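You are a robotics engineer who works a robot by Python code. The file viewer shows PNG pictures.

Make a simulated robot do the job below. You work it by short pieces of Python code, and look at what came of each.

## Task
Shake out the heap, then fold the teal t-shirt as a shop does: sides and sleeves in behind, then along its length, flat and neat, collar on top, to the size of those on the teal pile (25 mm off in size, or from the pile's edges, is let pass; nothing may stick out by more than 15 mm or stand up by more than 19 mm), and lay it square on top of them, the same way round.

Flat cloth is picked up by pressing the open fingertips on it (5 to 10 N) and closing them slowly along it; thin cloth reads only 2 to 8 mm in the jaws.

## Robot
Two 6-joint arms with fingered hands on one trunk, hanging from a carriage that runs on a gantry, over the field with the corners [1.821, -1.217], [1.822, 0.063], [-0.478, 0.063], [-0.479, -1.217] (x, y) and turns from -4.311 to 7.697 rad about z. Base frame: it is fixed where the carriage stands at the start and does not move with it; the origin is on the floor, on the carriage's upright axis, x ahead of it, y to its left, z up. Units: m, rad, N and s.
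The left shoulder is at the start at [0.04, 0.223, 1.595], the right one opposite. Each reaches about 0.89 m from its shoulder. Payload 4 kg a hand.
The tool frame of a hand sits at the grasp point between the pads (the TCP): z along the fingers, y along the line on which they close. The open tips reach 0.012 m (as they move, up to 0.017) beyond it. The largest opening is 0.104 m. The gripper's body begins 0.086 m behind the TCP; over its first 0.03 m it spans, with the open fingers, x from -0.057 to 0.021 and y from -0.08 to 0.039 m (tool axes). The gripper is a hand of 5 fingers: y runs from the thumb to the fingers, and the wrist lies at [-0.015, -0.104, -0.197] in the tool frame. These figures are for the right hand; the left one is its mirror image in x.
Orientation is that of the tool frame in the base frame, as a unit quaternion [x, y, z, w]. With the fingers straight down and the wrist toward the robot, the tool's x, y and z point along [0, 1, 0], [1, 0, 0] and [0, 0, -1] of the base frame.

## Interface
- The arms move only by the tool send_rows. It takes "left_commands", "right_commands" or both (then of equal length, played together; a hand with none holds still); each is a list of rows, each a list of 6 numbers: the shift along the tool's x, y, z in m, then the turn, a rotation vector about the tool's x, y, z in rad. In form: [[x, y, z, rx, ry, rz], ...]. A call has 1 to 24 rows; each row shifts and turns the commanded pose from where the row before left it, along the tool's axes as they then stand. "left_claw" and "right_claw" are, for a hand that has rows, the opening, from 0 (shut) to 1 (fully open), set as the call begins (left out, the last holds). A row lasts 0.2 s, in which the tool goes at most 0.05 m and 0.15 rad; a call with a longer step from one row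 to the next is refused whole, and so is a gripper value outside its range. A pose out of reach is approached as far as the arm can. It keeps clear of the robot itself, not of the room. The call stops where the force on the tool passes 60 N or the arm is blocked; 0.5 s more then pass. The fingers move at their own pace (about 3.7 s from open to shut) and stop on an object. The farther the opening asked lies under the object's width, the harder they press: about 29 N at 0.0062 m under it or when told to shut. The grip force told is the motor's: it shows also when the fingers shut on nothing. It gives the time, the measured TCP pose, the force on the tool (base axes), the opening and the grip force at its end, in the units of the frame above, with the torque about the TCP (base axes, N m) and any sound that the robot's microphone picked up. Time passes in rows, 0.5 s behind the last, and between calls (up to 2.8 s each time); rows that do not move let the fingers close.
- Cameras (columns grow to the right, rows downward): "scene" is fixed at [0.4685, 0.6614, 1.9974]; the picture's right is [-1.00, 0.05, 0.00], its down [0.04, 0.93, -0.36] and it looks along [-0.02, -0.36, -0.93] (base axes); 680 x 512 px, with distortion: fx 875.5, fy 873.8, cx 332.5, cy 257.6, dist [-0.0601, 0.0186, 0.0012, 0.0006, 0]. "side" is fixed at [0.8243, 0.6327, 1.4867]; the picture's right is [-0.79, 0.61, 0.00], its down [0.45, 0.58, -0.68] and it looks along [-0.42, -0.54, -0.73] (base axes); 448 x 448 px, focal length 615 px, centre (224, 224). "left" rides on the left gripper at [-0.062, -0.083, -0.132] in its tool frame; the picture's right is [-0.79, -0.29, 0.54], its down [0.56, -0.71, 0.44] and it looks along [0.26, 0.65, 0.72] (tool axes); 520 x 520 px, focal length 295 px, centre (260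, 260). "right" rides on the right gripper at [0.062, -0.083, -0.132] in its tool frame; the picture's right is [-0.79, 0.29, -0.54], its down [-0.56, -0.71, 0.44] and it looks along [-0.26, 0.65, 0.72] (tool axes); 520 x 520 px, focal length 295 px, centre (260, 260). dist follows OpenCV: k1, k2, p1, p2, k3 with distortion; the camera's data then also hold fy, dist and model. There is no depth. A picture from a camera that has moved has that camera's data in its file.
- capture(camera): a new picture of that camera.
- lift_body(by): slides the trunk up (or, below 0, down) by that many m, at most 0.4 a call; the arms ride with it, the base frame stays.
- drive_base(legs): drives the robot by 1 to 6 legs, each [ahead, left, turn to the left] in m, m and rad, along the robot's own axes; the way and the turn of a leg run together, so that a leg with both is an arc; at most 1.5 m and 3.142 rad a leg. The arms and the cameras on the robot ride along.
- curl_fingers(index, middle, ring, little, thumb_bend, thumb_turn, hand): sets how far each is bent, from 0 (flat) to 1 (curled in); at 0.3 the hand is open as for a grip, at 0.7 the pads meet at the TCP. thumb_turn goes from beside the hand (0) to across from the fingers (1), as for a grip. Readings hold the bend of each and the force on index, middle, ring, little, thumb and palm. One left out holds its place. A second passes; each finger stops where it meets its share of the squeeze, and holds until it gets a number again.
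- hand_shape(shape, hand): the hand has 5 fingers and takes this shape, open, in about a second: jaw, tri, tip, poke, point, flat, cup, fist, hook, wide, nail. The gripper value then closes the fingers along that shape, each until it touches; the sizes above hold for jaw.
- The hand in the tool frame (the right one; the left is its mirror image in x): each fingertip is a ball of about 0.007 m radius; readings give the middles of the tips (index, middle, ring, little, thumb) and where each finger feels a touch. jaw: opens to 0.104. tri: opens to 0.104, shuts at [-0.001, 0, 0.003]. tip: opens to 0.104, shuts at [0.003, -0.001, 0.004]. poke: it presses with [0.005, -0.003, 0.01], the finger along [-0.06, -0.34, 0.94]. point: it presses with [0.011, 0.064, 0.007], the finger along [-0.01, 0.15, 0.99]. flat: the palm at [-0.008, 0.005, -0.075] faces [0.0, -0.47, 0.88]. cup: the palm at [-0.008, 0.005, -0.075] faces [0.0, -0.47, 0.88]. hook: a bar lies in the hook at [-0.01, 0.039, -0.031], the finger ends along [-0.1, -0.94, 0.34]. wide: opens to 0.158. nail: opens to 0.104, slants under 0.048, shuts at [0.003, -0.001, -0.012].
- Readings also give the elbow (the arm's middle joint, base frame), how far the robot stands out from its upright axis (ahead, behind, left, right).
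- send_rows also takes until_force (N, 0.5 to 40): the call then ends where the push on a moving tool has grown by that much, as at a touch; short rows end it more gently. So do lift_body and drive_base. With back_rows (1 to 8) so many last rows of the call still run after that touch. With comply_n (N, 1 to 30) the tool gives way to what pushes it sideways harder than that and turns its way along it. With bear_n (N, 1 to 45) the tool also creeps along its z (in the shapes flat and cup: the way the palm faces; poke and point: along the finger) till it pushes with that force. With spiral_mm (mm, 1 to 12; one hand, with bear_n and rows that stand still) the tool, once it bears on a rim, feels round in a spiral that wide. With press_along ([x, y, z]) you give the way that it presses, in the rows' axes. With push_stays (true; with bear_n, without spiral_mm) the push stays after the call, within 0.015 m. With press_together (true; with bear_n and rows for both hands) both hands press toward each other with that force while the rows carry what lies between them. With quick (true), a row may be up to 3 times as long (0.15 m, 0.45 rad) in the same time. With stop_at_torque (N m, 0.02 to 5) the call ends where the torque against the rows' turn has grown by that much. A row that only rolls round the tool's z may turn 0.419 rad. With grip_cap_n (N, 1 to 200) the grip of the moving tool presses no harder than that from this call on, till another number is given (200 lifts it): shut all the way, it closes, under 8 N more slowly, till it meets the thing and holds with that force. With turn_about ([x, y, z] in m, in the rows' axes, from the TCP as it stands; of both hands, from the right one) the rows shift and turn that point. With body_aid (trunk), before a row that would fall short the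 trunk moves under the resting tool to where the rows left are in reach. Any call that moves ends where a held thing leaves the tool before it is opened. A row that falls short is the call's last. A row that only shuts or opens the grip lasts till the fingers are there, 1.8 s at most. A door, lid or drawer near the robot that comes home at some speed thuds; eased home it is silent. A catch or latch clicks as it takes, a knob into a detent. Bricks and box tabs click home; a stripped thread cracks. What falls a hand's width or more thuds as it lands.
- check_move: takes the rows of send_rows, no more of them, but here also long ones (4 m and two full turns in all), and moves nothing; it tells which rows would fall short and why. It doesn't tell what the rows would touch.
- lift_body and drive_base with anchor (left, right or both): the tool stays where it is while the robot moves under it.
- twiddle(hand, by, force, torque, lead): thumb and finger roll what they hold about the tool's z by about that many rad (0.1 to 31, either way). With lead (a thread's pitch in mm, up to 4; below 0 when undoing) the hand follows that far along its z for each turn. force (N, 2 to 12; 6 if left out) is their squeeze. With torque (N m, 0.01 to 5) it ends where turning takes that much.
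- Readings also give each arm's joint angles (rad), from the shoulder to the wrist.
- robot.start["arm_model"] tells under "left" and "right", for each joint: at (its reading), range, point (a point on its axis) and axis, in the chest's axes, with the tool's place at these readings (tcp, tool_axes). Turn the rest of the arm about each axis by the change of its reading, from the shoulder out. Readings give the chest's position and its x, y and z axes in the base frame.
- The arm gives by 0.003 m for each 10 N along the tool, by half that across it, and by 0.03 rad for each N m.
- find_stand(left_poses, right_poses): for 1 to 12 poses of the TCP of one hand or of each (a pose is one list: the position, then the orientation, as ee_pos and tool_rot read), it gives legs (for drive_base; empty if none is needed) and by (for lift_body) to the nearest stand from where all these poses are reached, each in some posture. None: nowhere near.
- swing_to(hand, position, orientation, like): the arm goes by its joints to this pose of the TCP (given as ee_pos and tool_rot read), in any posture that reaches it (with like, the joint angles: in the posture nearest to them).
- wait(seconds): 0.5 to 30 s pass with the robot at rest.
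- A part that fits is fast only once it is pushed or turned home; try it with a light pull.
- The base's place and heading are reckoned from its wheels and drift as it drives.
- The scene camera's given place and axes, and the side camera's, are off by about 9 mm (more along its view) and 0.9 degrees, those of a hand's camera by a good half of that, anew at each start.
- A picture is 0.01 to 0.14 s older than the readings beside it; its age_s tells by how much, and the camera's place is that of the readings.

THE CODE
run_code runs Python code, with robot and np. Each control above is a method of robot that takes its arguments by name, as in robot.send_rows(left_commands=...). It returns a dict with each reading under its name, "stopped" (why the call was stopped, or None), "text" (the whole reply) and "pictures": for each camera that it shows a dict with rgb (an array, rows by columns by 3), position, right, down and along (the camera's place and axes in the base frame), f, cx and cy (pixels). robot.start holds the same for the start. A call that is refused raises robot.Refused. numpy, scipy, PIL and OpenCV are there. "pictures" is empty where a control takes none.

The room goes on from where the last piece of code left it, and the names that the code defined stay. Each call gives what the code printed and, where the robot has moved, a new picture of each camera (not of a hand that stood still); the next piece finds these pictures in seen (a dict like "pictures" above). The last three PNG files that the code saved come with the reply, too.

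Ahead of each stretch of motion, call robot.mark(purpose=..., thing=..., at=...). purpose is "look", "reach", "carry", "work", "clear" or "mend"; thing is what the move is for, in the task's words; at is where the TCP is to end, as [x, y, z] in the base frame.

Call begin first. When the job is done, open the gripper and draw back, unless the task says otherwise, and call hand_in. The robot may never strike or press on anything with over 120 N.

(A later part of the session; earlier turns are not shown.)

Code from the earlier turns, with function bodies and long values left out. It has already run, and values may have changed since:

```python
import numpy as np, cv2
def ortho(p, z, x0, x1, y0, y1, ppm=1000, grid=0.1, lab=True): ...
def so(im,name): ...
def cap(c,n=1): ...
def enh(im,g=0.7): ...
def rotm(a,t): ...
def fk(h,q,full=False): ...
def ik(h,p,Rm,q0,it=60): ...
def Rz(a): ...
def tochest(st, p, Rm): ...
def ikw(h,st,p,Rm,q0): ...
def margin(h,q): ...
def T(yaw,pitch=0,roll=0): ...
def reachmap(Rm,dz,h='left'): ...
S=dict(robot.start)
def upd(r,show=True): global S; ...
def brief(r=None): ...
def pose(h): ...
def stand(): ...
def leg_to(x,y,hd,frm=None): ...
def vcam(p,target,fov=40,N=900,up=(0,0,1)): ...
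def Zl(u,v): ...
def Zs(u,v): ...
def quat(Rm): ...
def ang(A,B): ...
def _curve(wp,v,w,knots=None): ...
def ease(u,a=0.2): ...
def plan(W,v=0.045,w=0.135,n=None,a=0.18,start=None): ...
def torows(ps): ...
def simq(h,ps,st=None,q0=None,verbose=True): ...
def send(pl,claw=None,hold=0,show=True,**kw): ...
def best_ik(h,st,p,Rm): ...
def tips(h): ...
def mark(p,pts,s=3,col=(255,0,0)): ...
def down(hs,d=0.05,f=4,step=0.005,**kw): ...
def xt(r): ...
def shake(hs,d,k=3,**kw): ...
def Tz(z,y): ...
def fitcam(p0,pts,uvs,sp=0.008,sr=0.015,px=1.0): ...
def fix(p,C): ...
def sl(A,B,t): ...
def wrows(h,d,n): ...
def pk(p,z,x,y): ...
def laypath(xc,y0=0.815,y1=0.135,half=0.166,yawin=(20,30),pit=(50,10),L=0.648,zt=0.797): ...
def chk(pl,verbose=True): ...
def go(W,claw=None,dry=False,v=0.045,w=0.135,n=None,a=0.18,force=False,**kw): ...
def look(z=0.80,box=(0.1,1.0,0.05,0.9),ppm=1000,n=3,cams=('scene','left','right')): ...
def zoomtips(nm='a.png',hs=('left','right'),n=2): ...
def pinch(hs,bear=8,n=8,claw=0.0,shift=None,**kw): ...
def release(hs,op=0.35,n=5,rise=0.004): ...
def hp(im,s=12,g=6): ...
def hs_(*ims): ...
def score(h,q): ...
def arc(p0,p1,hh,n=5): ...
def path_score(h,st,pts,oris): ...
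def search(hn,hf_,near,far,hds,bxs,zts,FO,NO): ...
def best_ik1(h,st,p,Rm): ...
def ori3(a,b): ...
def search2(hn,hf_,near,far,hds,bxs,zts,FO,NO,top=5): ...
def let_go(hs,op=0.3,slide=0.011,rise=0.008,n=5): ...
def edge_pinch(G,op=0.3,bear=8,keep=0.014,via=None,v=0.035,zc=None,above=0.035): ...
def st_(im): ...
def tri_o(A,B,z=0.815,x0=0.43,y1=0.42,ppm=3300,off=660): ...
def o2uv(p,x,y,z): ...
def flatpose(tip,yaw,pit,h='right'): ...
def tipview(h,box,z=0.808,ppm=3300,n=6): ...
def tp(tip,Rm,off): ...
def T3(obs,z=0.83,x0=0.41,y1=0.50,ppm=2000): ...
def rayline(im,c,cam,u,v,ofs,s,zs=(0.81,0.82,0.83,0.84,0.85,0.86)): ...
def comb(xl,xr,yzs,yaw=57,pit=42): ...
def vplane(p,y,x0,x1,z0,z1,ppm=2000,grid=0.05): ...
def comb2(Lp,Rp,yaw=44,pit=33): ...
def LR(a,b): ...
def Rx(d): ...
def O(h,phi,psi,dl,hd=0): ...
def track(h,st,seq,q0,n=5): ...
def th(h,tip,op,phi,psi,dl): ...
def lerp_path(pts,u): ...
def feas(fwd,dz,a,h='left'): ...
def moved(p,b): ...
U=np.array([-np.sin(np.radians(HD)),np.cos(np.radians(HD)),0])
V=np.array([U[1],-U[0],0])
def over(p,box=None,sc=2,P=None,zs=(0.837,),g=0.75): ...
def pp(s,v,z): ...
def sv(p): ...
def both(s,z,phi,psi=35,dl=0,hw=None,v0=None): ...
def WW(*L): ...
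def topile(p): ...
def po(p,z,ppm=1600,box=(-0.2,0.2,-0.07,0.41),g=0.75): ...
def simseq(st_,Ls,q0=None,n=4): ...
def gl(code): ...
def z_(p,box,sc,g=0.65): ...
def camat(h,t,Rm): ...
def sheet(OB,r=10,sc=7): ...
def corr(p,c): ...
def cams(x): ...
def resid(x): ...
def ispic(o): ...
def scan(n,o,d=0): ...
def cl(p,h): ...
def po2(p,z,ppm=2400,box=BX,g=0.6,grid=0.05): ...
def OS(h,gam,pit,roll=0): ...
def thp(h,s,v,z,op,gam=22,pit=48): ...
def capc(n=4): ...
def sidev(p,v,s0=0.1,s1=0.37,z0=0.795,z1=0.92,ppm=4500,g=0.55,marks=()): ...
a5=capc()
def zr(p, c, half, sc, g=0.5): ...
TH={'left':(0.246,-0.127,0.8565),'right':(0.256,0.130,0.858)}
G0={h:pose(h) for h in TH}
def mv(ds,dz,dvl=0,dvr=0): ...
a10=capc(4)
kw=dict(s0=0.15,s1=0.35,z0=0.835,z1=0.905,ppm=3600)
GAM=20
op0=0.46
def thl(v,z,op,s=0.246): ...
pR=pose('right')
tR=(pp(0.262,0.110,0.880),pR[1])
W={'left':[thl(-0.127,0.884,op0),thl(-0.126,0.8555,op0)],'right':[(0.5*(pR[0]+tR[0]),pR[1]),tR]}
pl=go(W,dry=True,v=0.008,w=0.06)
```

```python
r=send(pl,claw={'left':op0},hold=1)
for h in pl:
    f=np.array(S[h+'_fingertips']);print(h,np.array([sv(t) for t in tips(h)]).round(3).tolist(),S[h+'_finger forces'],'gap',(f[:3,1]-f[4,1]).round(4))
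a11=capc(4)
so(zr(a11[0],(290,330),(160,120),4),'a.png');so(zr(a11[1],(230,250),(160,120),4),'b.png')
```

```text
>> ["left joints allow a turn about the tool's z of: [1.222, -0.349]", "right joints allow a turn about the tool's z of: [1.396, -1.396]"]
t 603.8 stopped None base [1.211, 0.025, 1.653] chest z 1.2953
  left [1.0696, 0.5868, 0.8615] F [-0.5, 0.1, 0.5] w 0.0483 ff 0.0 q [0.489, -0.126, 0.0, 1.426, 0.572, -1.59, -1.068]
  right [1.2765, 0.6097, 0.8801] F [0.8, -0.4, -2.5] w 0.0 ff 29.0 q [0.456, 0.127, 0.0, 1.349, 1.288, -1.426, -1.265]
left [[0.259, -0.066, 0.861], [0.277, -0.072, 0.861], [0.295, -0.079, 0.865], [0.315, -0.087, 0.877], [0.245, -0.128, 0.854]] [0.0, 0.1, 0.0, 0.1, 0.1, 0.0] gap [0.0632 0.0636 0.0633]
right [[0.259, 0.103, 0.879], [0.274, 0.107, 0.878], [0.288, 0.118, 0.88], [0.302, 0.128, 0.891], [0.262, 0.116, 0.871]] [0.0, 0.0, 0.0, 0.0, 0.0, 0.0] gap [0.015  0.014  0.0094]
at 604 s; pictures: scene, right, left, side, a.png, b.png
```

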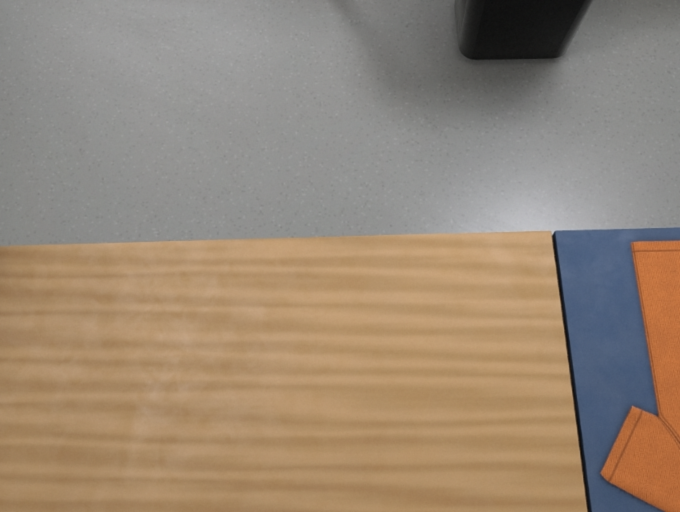

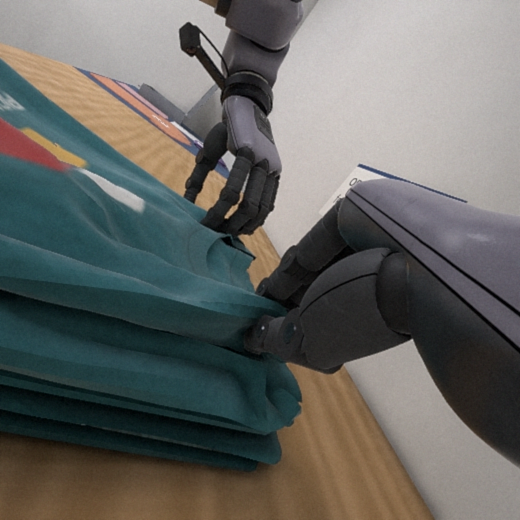

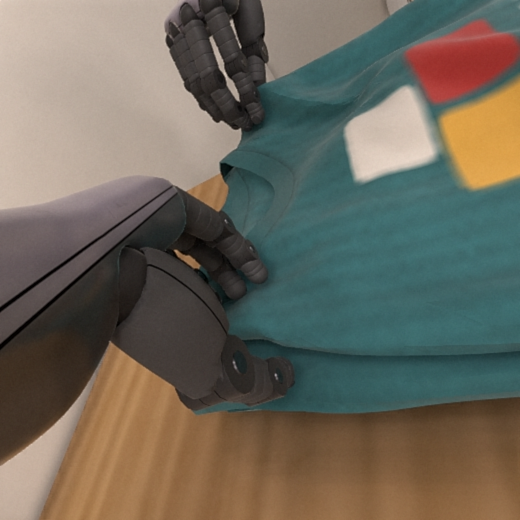

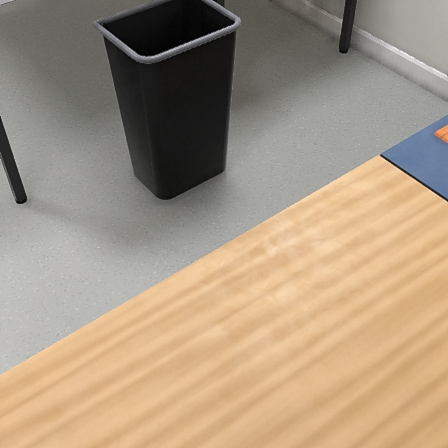

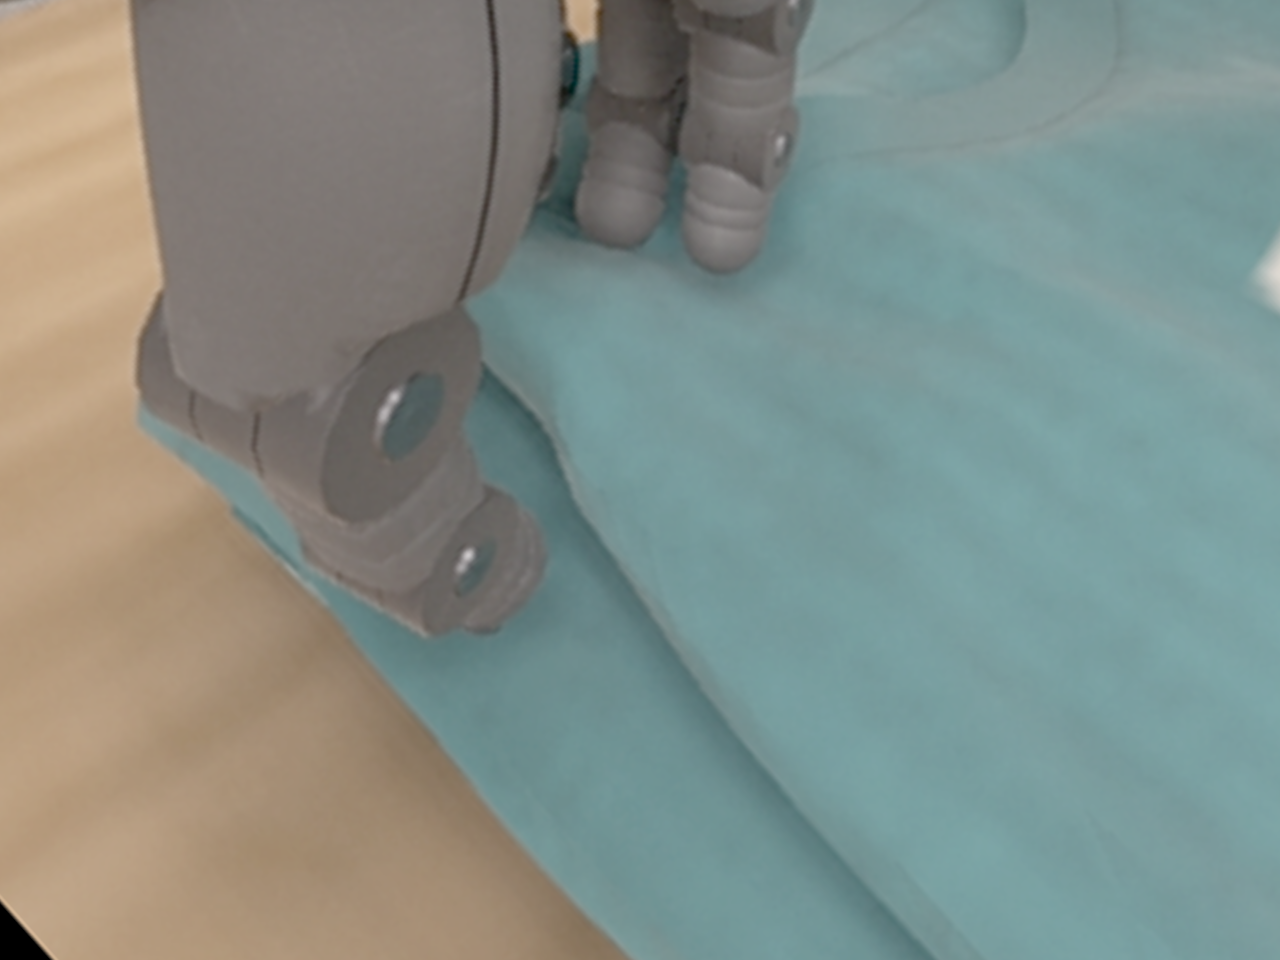

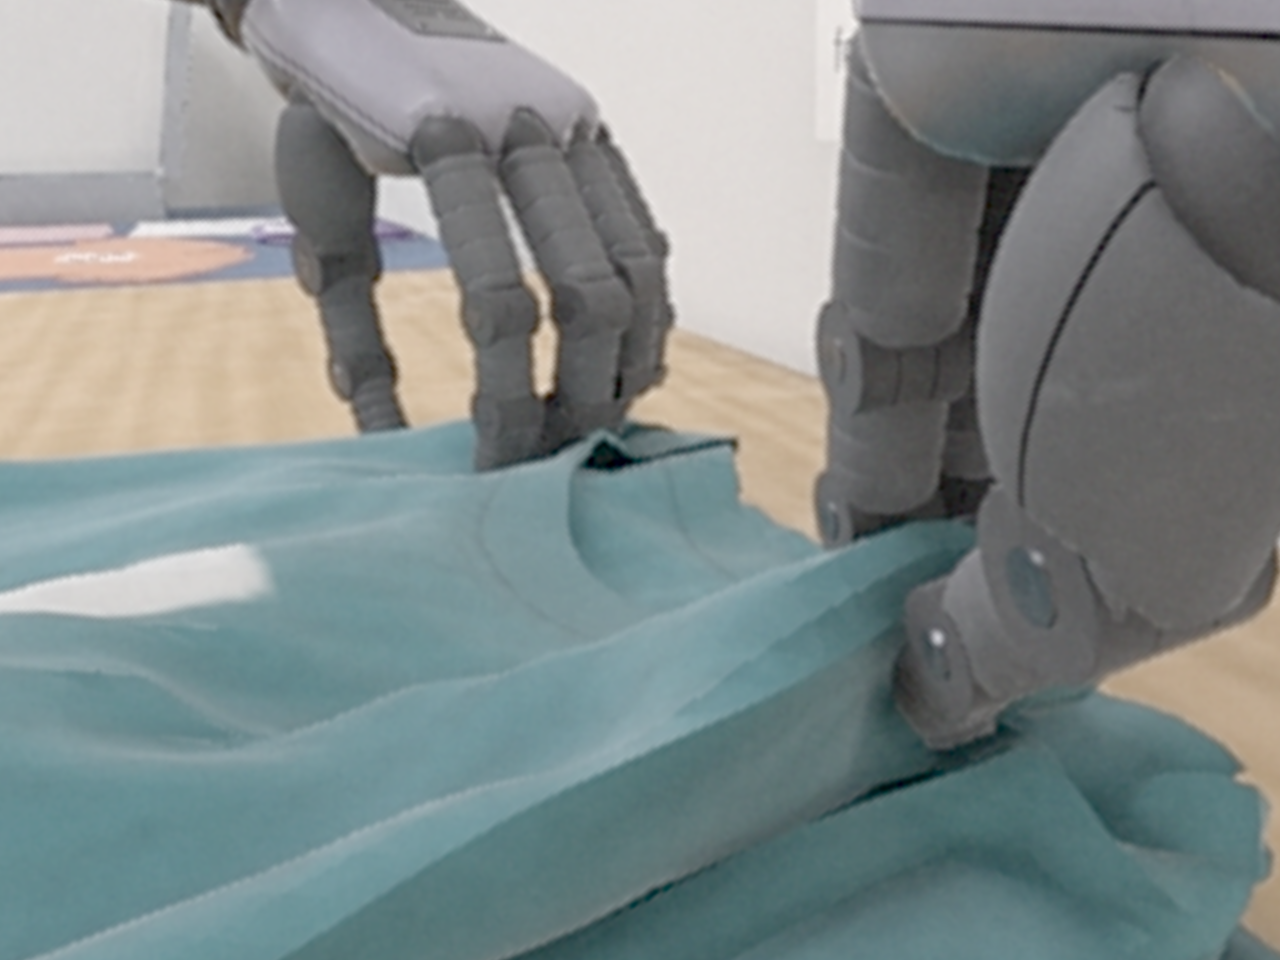

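```python
p0,R0=pose('left');ps=[(p0,R0)]
for i in range(1,9):
    u=i/8;pit=6-5*min(1,i/4)
    dz=0.0015*min(1,i/3)+0.003*max(0,(i-4)/4)
    ps.append((p0-V*0.006*u+[0,0,dz],OS('left',GAM,pit)))
pl={'left':ps};simq('left',ps)
if chk(pl): r=send(pl,claw={'left':0.0},hold=4)
for h in TH:
    f=np.array(S[h+'_fingertips']);print(h,np.array([sv(t) for t in tips(h)]).round(3).tolist(),S[h+'_finger forces'],'gap',(f[:3,1]-f[4,1]).round(4))
a11=capc(4)
so(zr(a11[0],(290,330),(160,120),4),'a.png');so(zr(a11[1],(230,250),(160,120),4),'b.png')
```

```text
left rows 8 err 0.0001 margin 0.24 maxdq 0.03 q_end [ 0.52 -0.16  0.    1.41  0.47 -1.64 -1.06]
  >> ["left joints allow a turn about the tool's z of: [1.222, -0.349]"]
t 606.5 stopped None base [1.211, 0.025, 1.653] chest z 1.2952
  left [1.064, 0.5867, 0.8669] F [16.8, -14.0, -6.0] w 0.0 ff 28.8 q [0.513, -0.157, 0.0, 1.419, 0.464, -1.635, -1.061]
  right [1.2765, 0.6096, 0.8801] F [0.2, -0.1, -2.3] w 0.0 ff 29.6 q [0.456, 0.127, 0.0, 1.349, 1.288, -1.426, -1.265]
left [[0.252, -0.098, 0.863], [0.267, -0.104, 0.861], [0.281, -0.112, 0.867], [0.298, -0.117, 0.879], [0.255, -0.111, 0.864]] [0.1, 0.0, 0.0, 0.1, 0.1, 0.0] gap [0.0112 0.0109 0.0084]
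right [[0.259, 0.103, 0.879], [0.274, 0.107, 0.878], [0.287, 0.118, 0.88], [0.302, 0.128, 0.891], [0.262, 0.116, 0.871]] [0.0, 0.0, 0.0, 0.0, 0.0, 0.0] gap [0.015  0.014  0.0094]
at 610 s; pictures: scene, left, side, a.png, b.png
```

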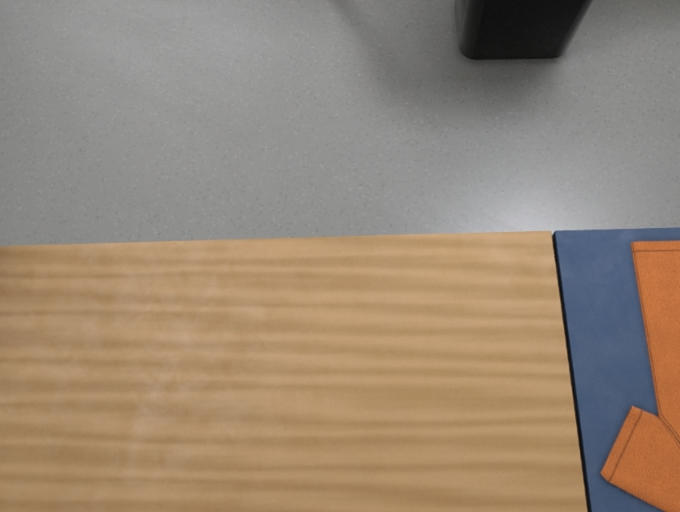

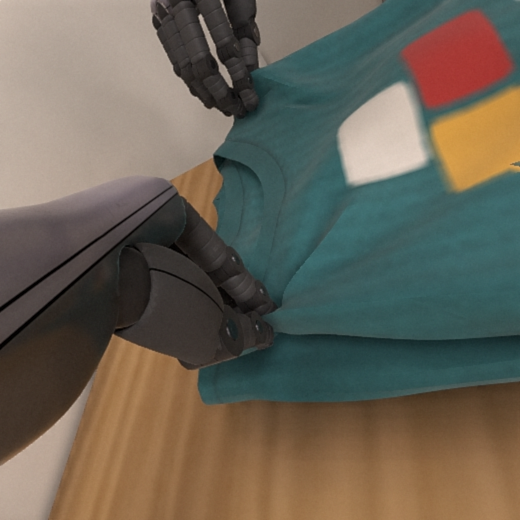

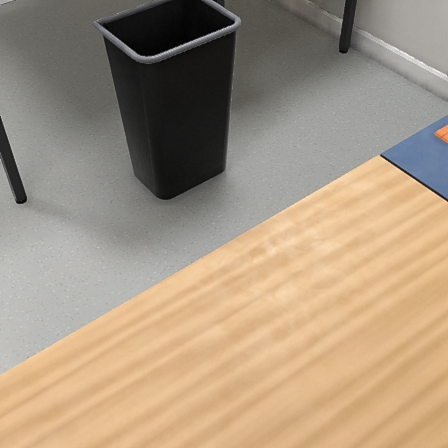

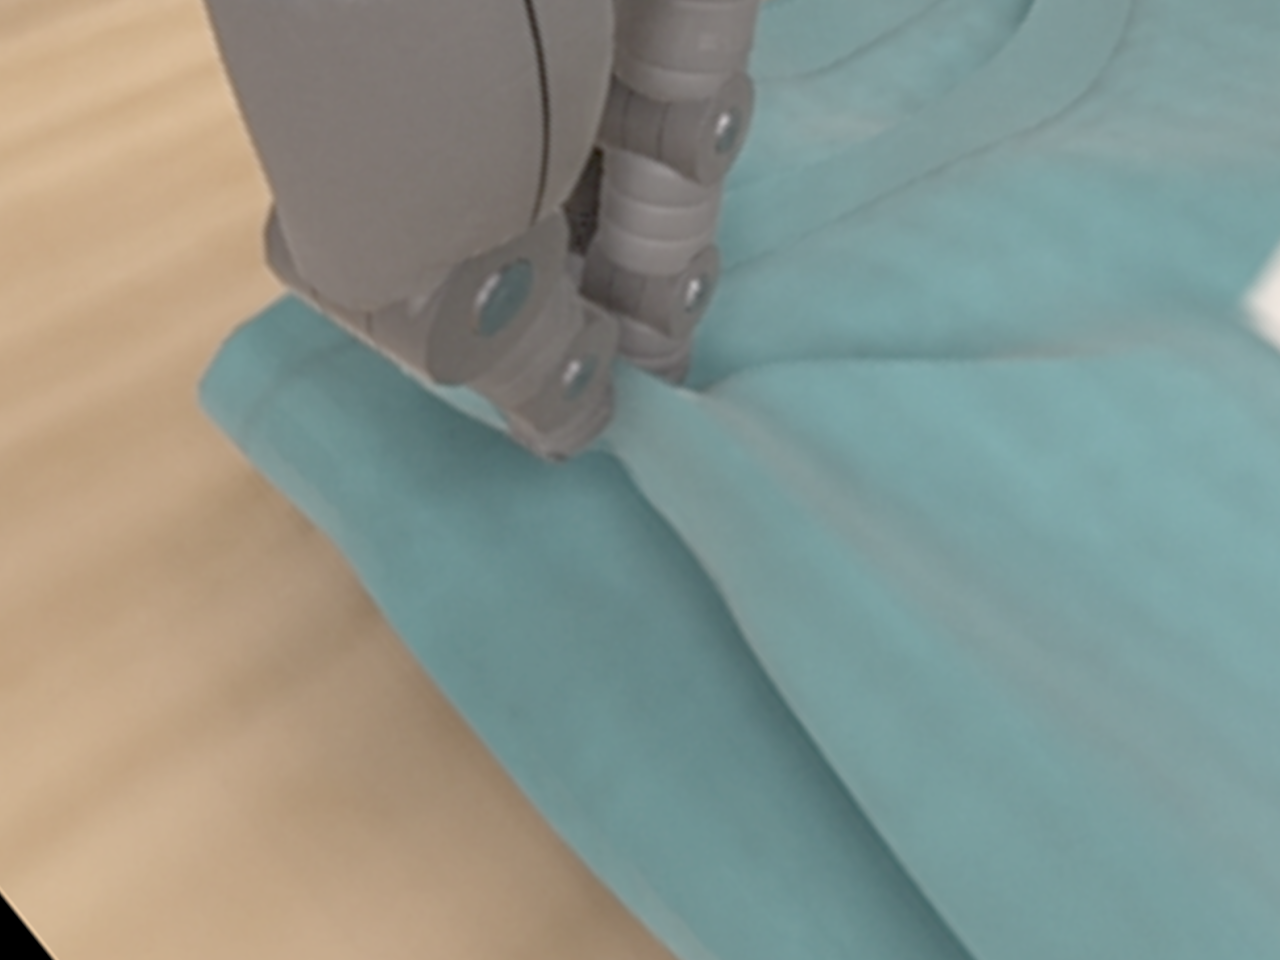

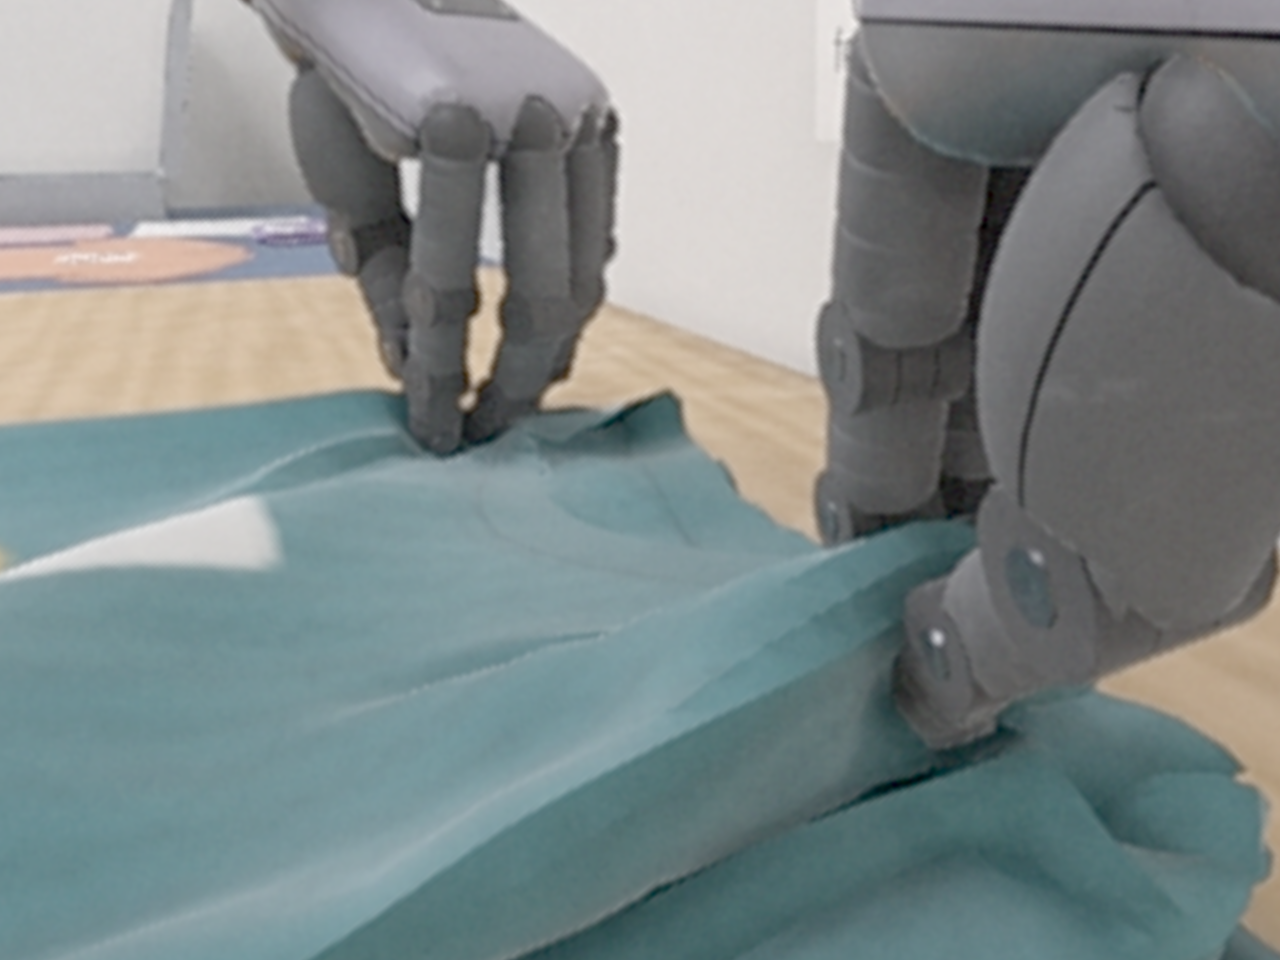

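```python
RL=OS('left',GAM,1);RR=pose('right')[1]
def gp(ds,z,vl=-0.104,vr=0.111,pl_=1): return {'left':(pp(0.2555+ds,vl,z),OS('left',GAM,pl_)),'right':(pp(0.258+ds,vr,z),RR)}
W=WW(gp(0.004,0.880,pl_=4),gp(0.022,0.888,pl_=10))
r=go(W,v=0.007,w=0.05)
for h in TH:
    f=np.array(S[h+'_fingertips']);print(h,sv(pose(h)[0]),'gap',(f[:3,1]-f[4,1]).round(4))
a12=capc(4)
so(zr(a12[0],(330,290),(190,170),3),'a.png');so(zr(a12[1],(190,300),(190,170),3),'b.png')
```

```text
left rows 8 err 0.0002 margin 0.24 maxdq 0.04 q_end [ 0.54 -0.08  0.    1.41  0.68 -1.58 -1.05]
right rows 8 err 0.0002 margin 0.53 maxdq 0.03 q_end [ 0.52  0.12  0.    1.28  1.29 -1.43 -1.28]
  >> ["left joints allow a turn about the tool's z of: [1.047, -0.524]", "right joints allow a turn about the tool's z of: [1.396, -1.047]"]
t 616.0 stopped None base [1.211, 0.0249, 1.653] chest z 1.2952
  left [1.0617, 0.6064, 0.8882] F [-0.1, -0.2, 0.4] w 0.0 ff 29.0 q [0.545, -0.075, 0.0, 1.407, 0.686, -1.587, -1.051]
  right [1.2757, 0.6267, 0.8876] F [0.1, -0.6, -2.3] w 0.0 ff 28.7 q [0.517, 0.124, 0.0, 1.274, 1.286, -1.429, -1.279]
left [ 0.2768 -0.104   0.8882] gap [0.0088 0.012  0.0077]
right [0.2795 0.111  0.8876] gap [0.015  0.014  0.0094]
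at 616 s; pictures: scene, right, left, side, a.png, b.png
```

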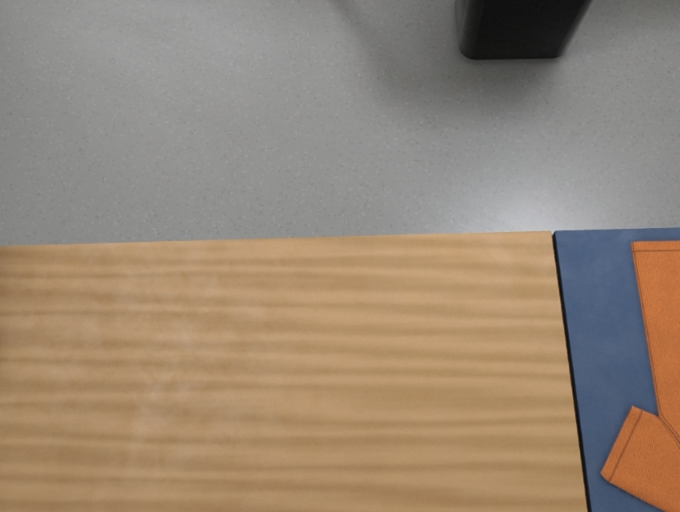

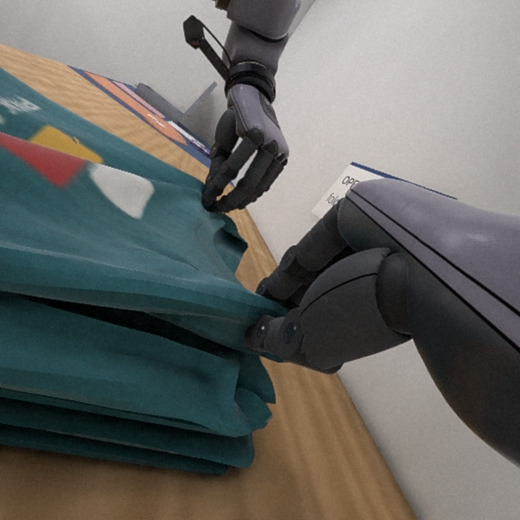

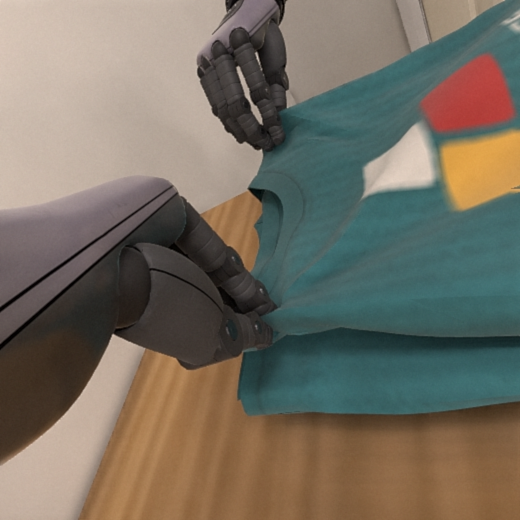

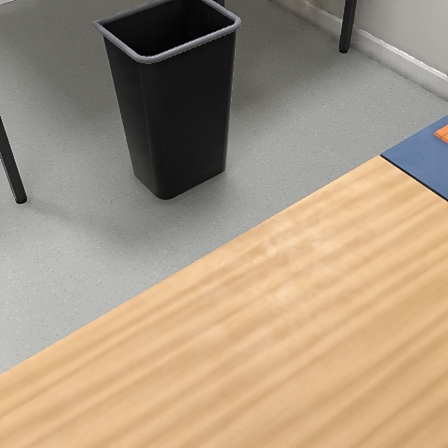

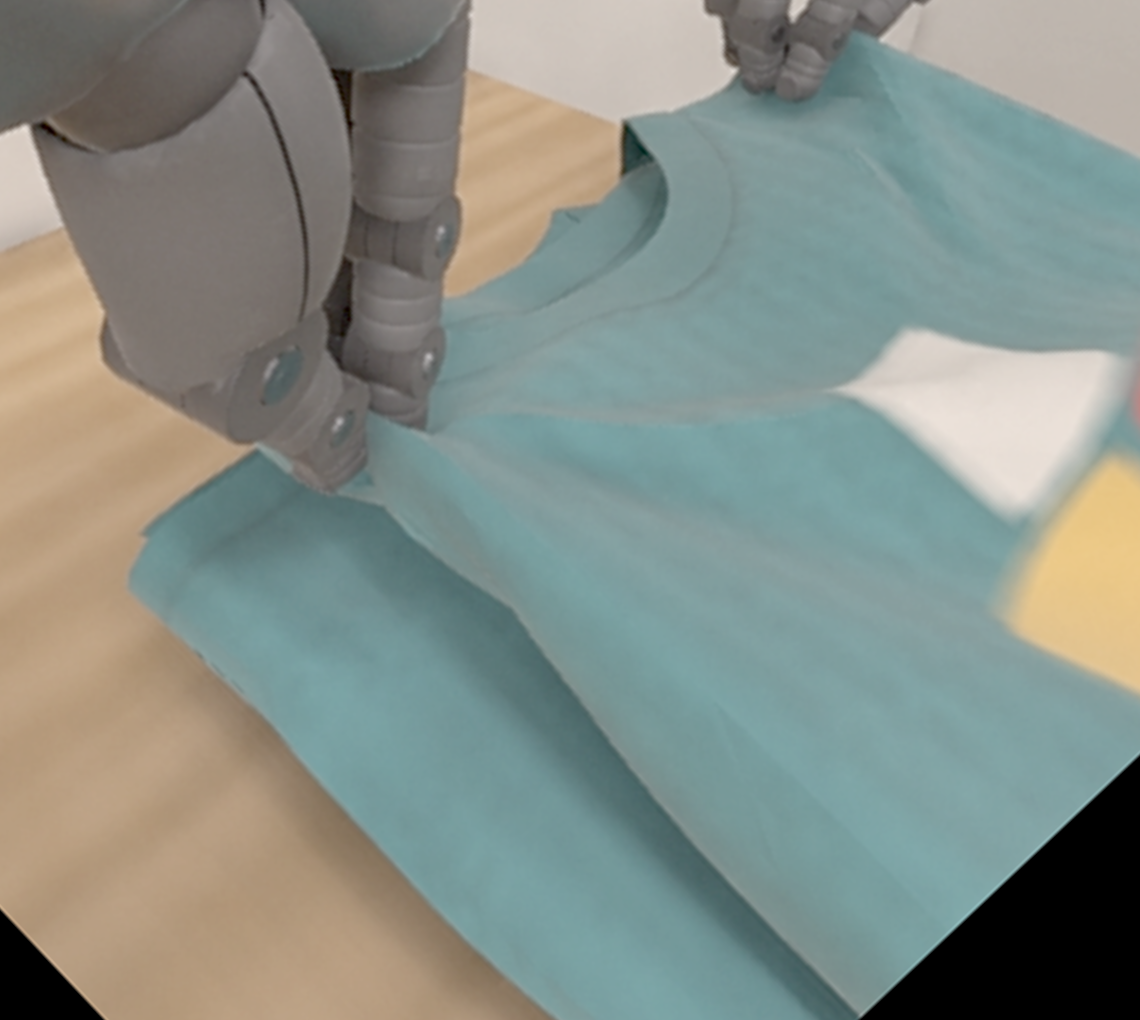

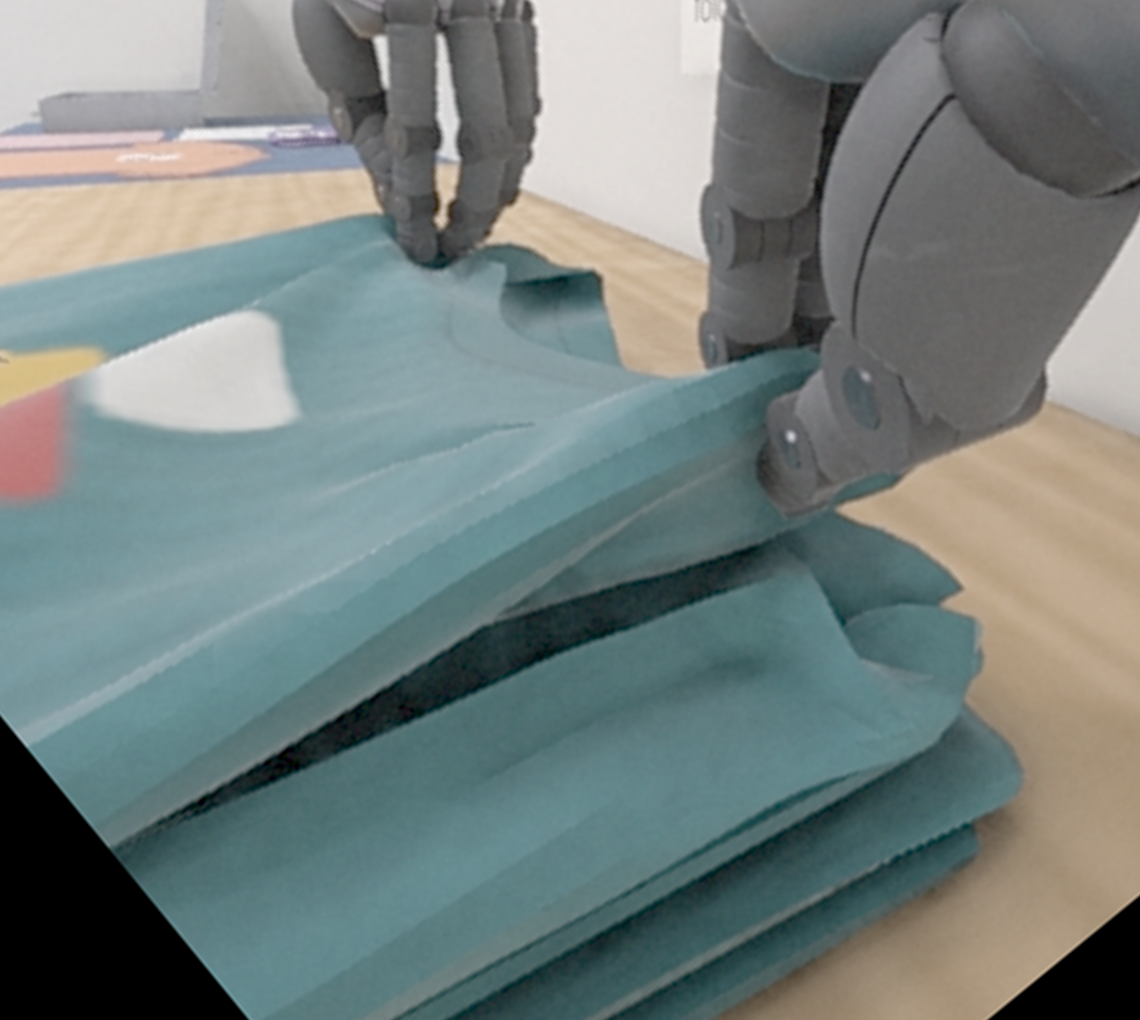

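```python
b_=(-0.18,0.02,0.12,0.38)
so(np.hstack([po2(a11[0],0.848,2400,b_),po2(a12[0],0.848,2400,b_)]),'a.png')
kw=dict(s0=0.17,s1=0.37,z0=0.795,z1=0.905,ppm=3500)
so(np.vstack([np.hstack([sidev(a5[1],0.145,**kw),sidev(a10[1],0.145,**kw)]),np.hstack([sidev(a11[1],0.145,**kw),sidev(a12[1],0.145,**kw)])]),'b.png')
```

```text
at 616 s; pictures: a.png, b.png
```

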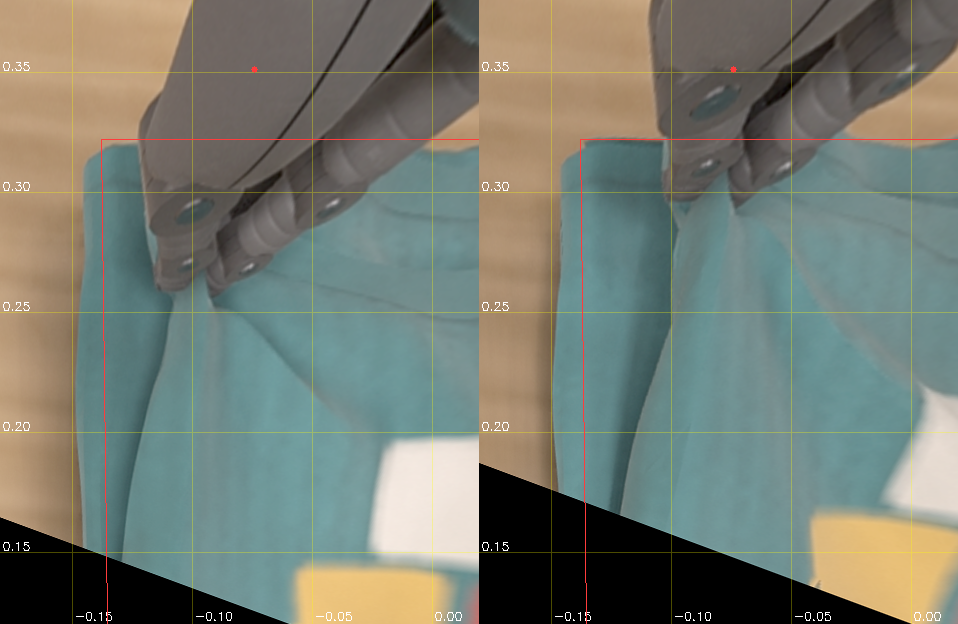

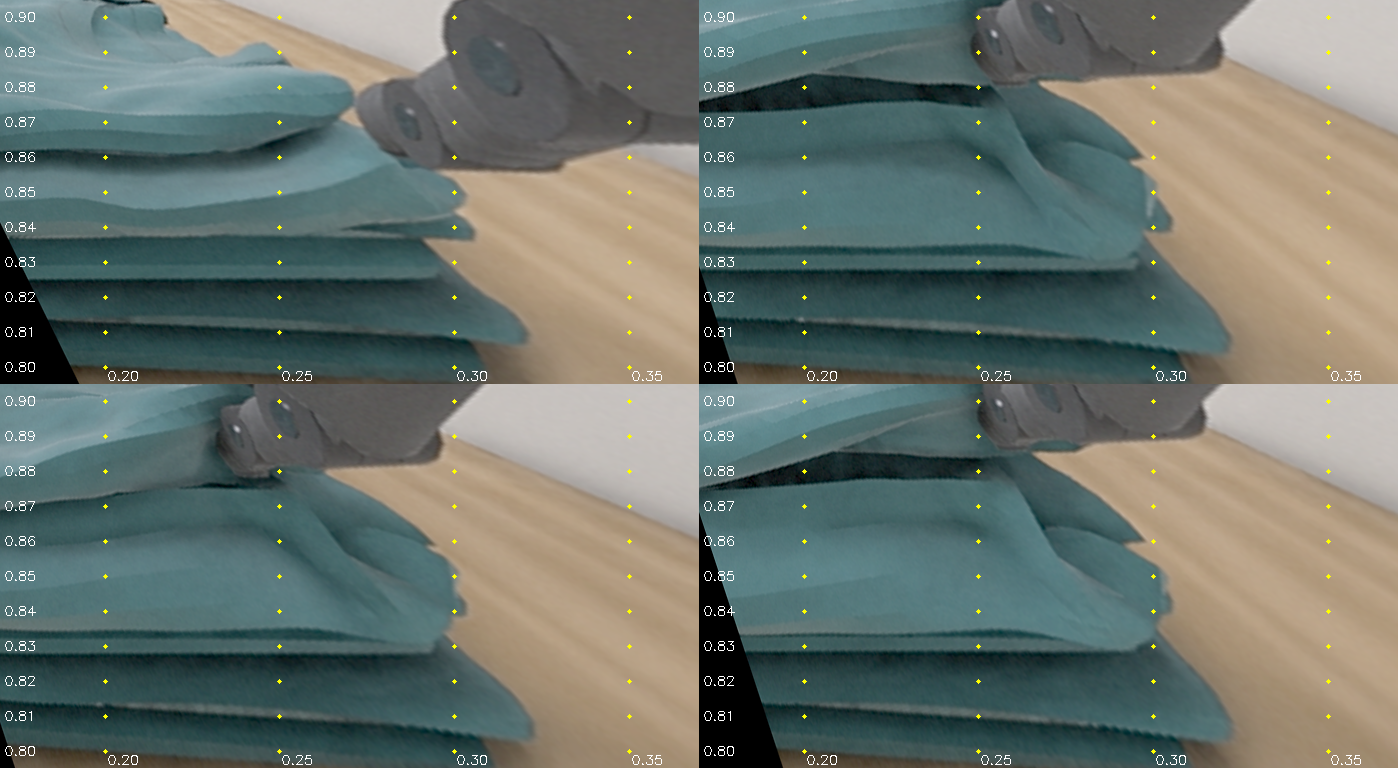

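```python
W=WW(gp(0.045,0.888,pl_=16),gp(0.058,0.877,-0.106,0.111,pl_=20))
r=go(W,v=0.007,w=0.05)
for h in TH:
    f=np.array(S[h+'_fingertips']);print(h,sv(pose(h)[0]),'gap',(f[:3,1]-f[4,1]).round(4))
a13=capc(4)
so(zr(a13[0],(330,290),(190,170),3),'a.png');so(zr(a13[1],(190,300),(190,170),3),'b.png')
so(np.hstack([po2(a13[0],0.862,2000,(-0.19,0.19,0.05,0.41)),po2(a13[1],0.862,2000,(-0.19,0.19,0.05,0.41))]),'c.png')
```

```text
left rows 8 err 0.0001 margin 0.33 maxdq 0.04 q_end [ 0.62  0.01  0.    1.18  0.93 -1.42 -1.18]
right rows 8 err 0.0001 margin 0.51 maxdq 0.06 q_end [ 0.67  0.11  0.    0.98  1.29 -1.4  -1.42]
  >> ["left joints allow a turn about the tool's z of: [0.524, -1.047]", "right joints allow a turn about the tool's z of: [1.571, -0.349]"]
t 618.2 stopped None base [1.211, 0.0249, 1.653] chest z 1.2953
  left [1.0567, 0.6425, 0.8766] F [0.1, -0.2, 0.5] w 0.0 ff 28.9 q [0.62, 0.01, 0.0, 1.183, 0.935, -1.415, -1.185]
  right [1.2727, 0.6626, 0.8771] F [0.4, -1.2, -2.5] w 0.0 ff 29.2 q [0.674, 0.108, 0.0, 0.981, 1.286, -1.4, -1.415]
left [ 0.3132 -0.106   0.8766] gap [0.0088 0.012  0.0077]
right [0.3156 0.1109 0.8771] gap [0.015  0.014  0.0094]
at 618 s; pictures: scene, right, left, side, a.png, b.png, c.png
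```

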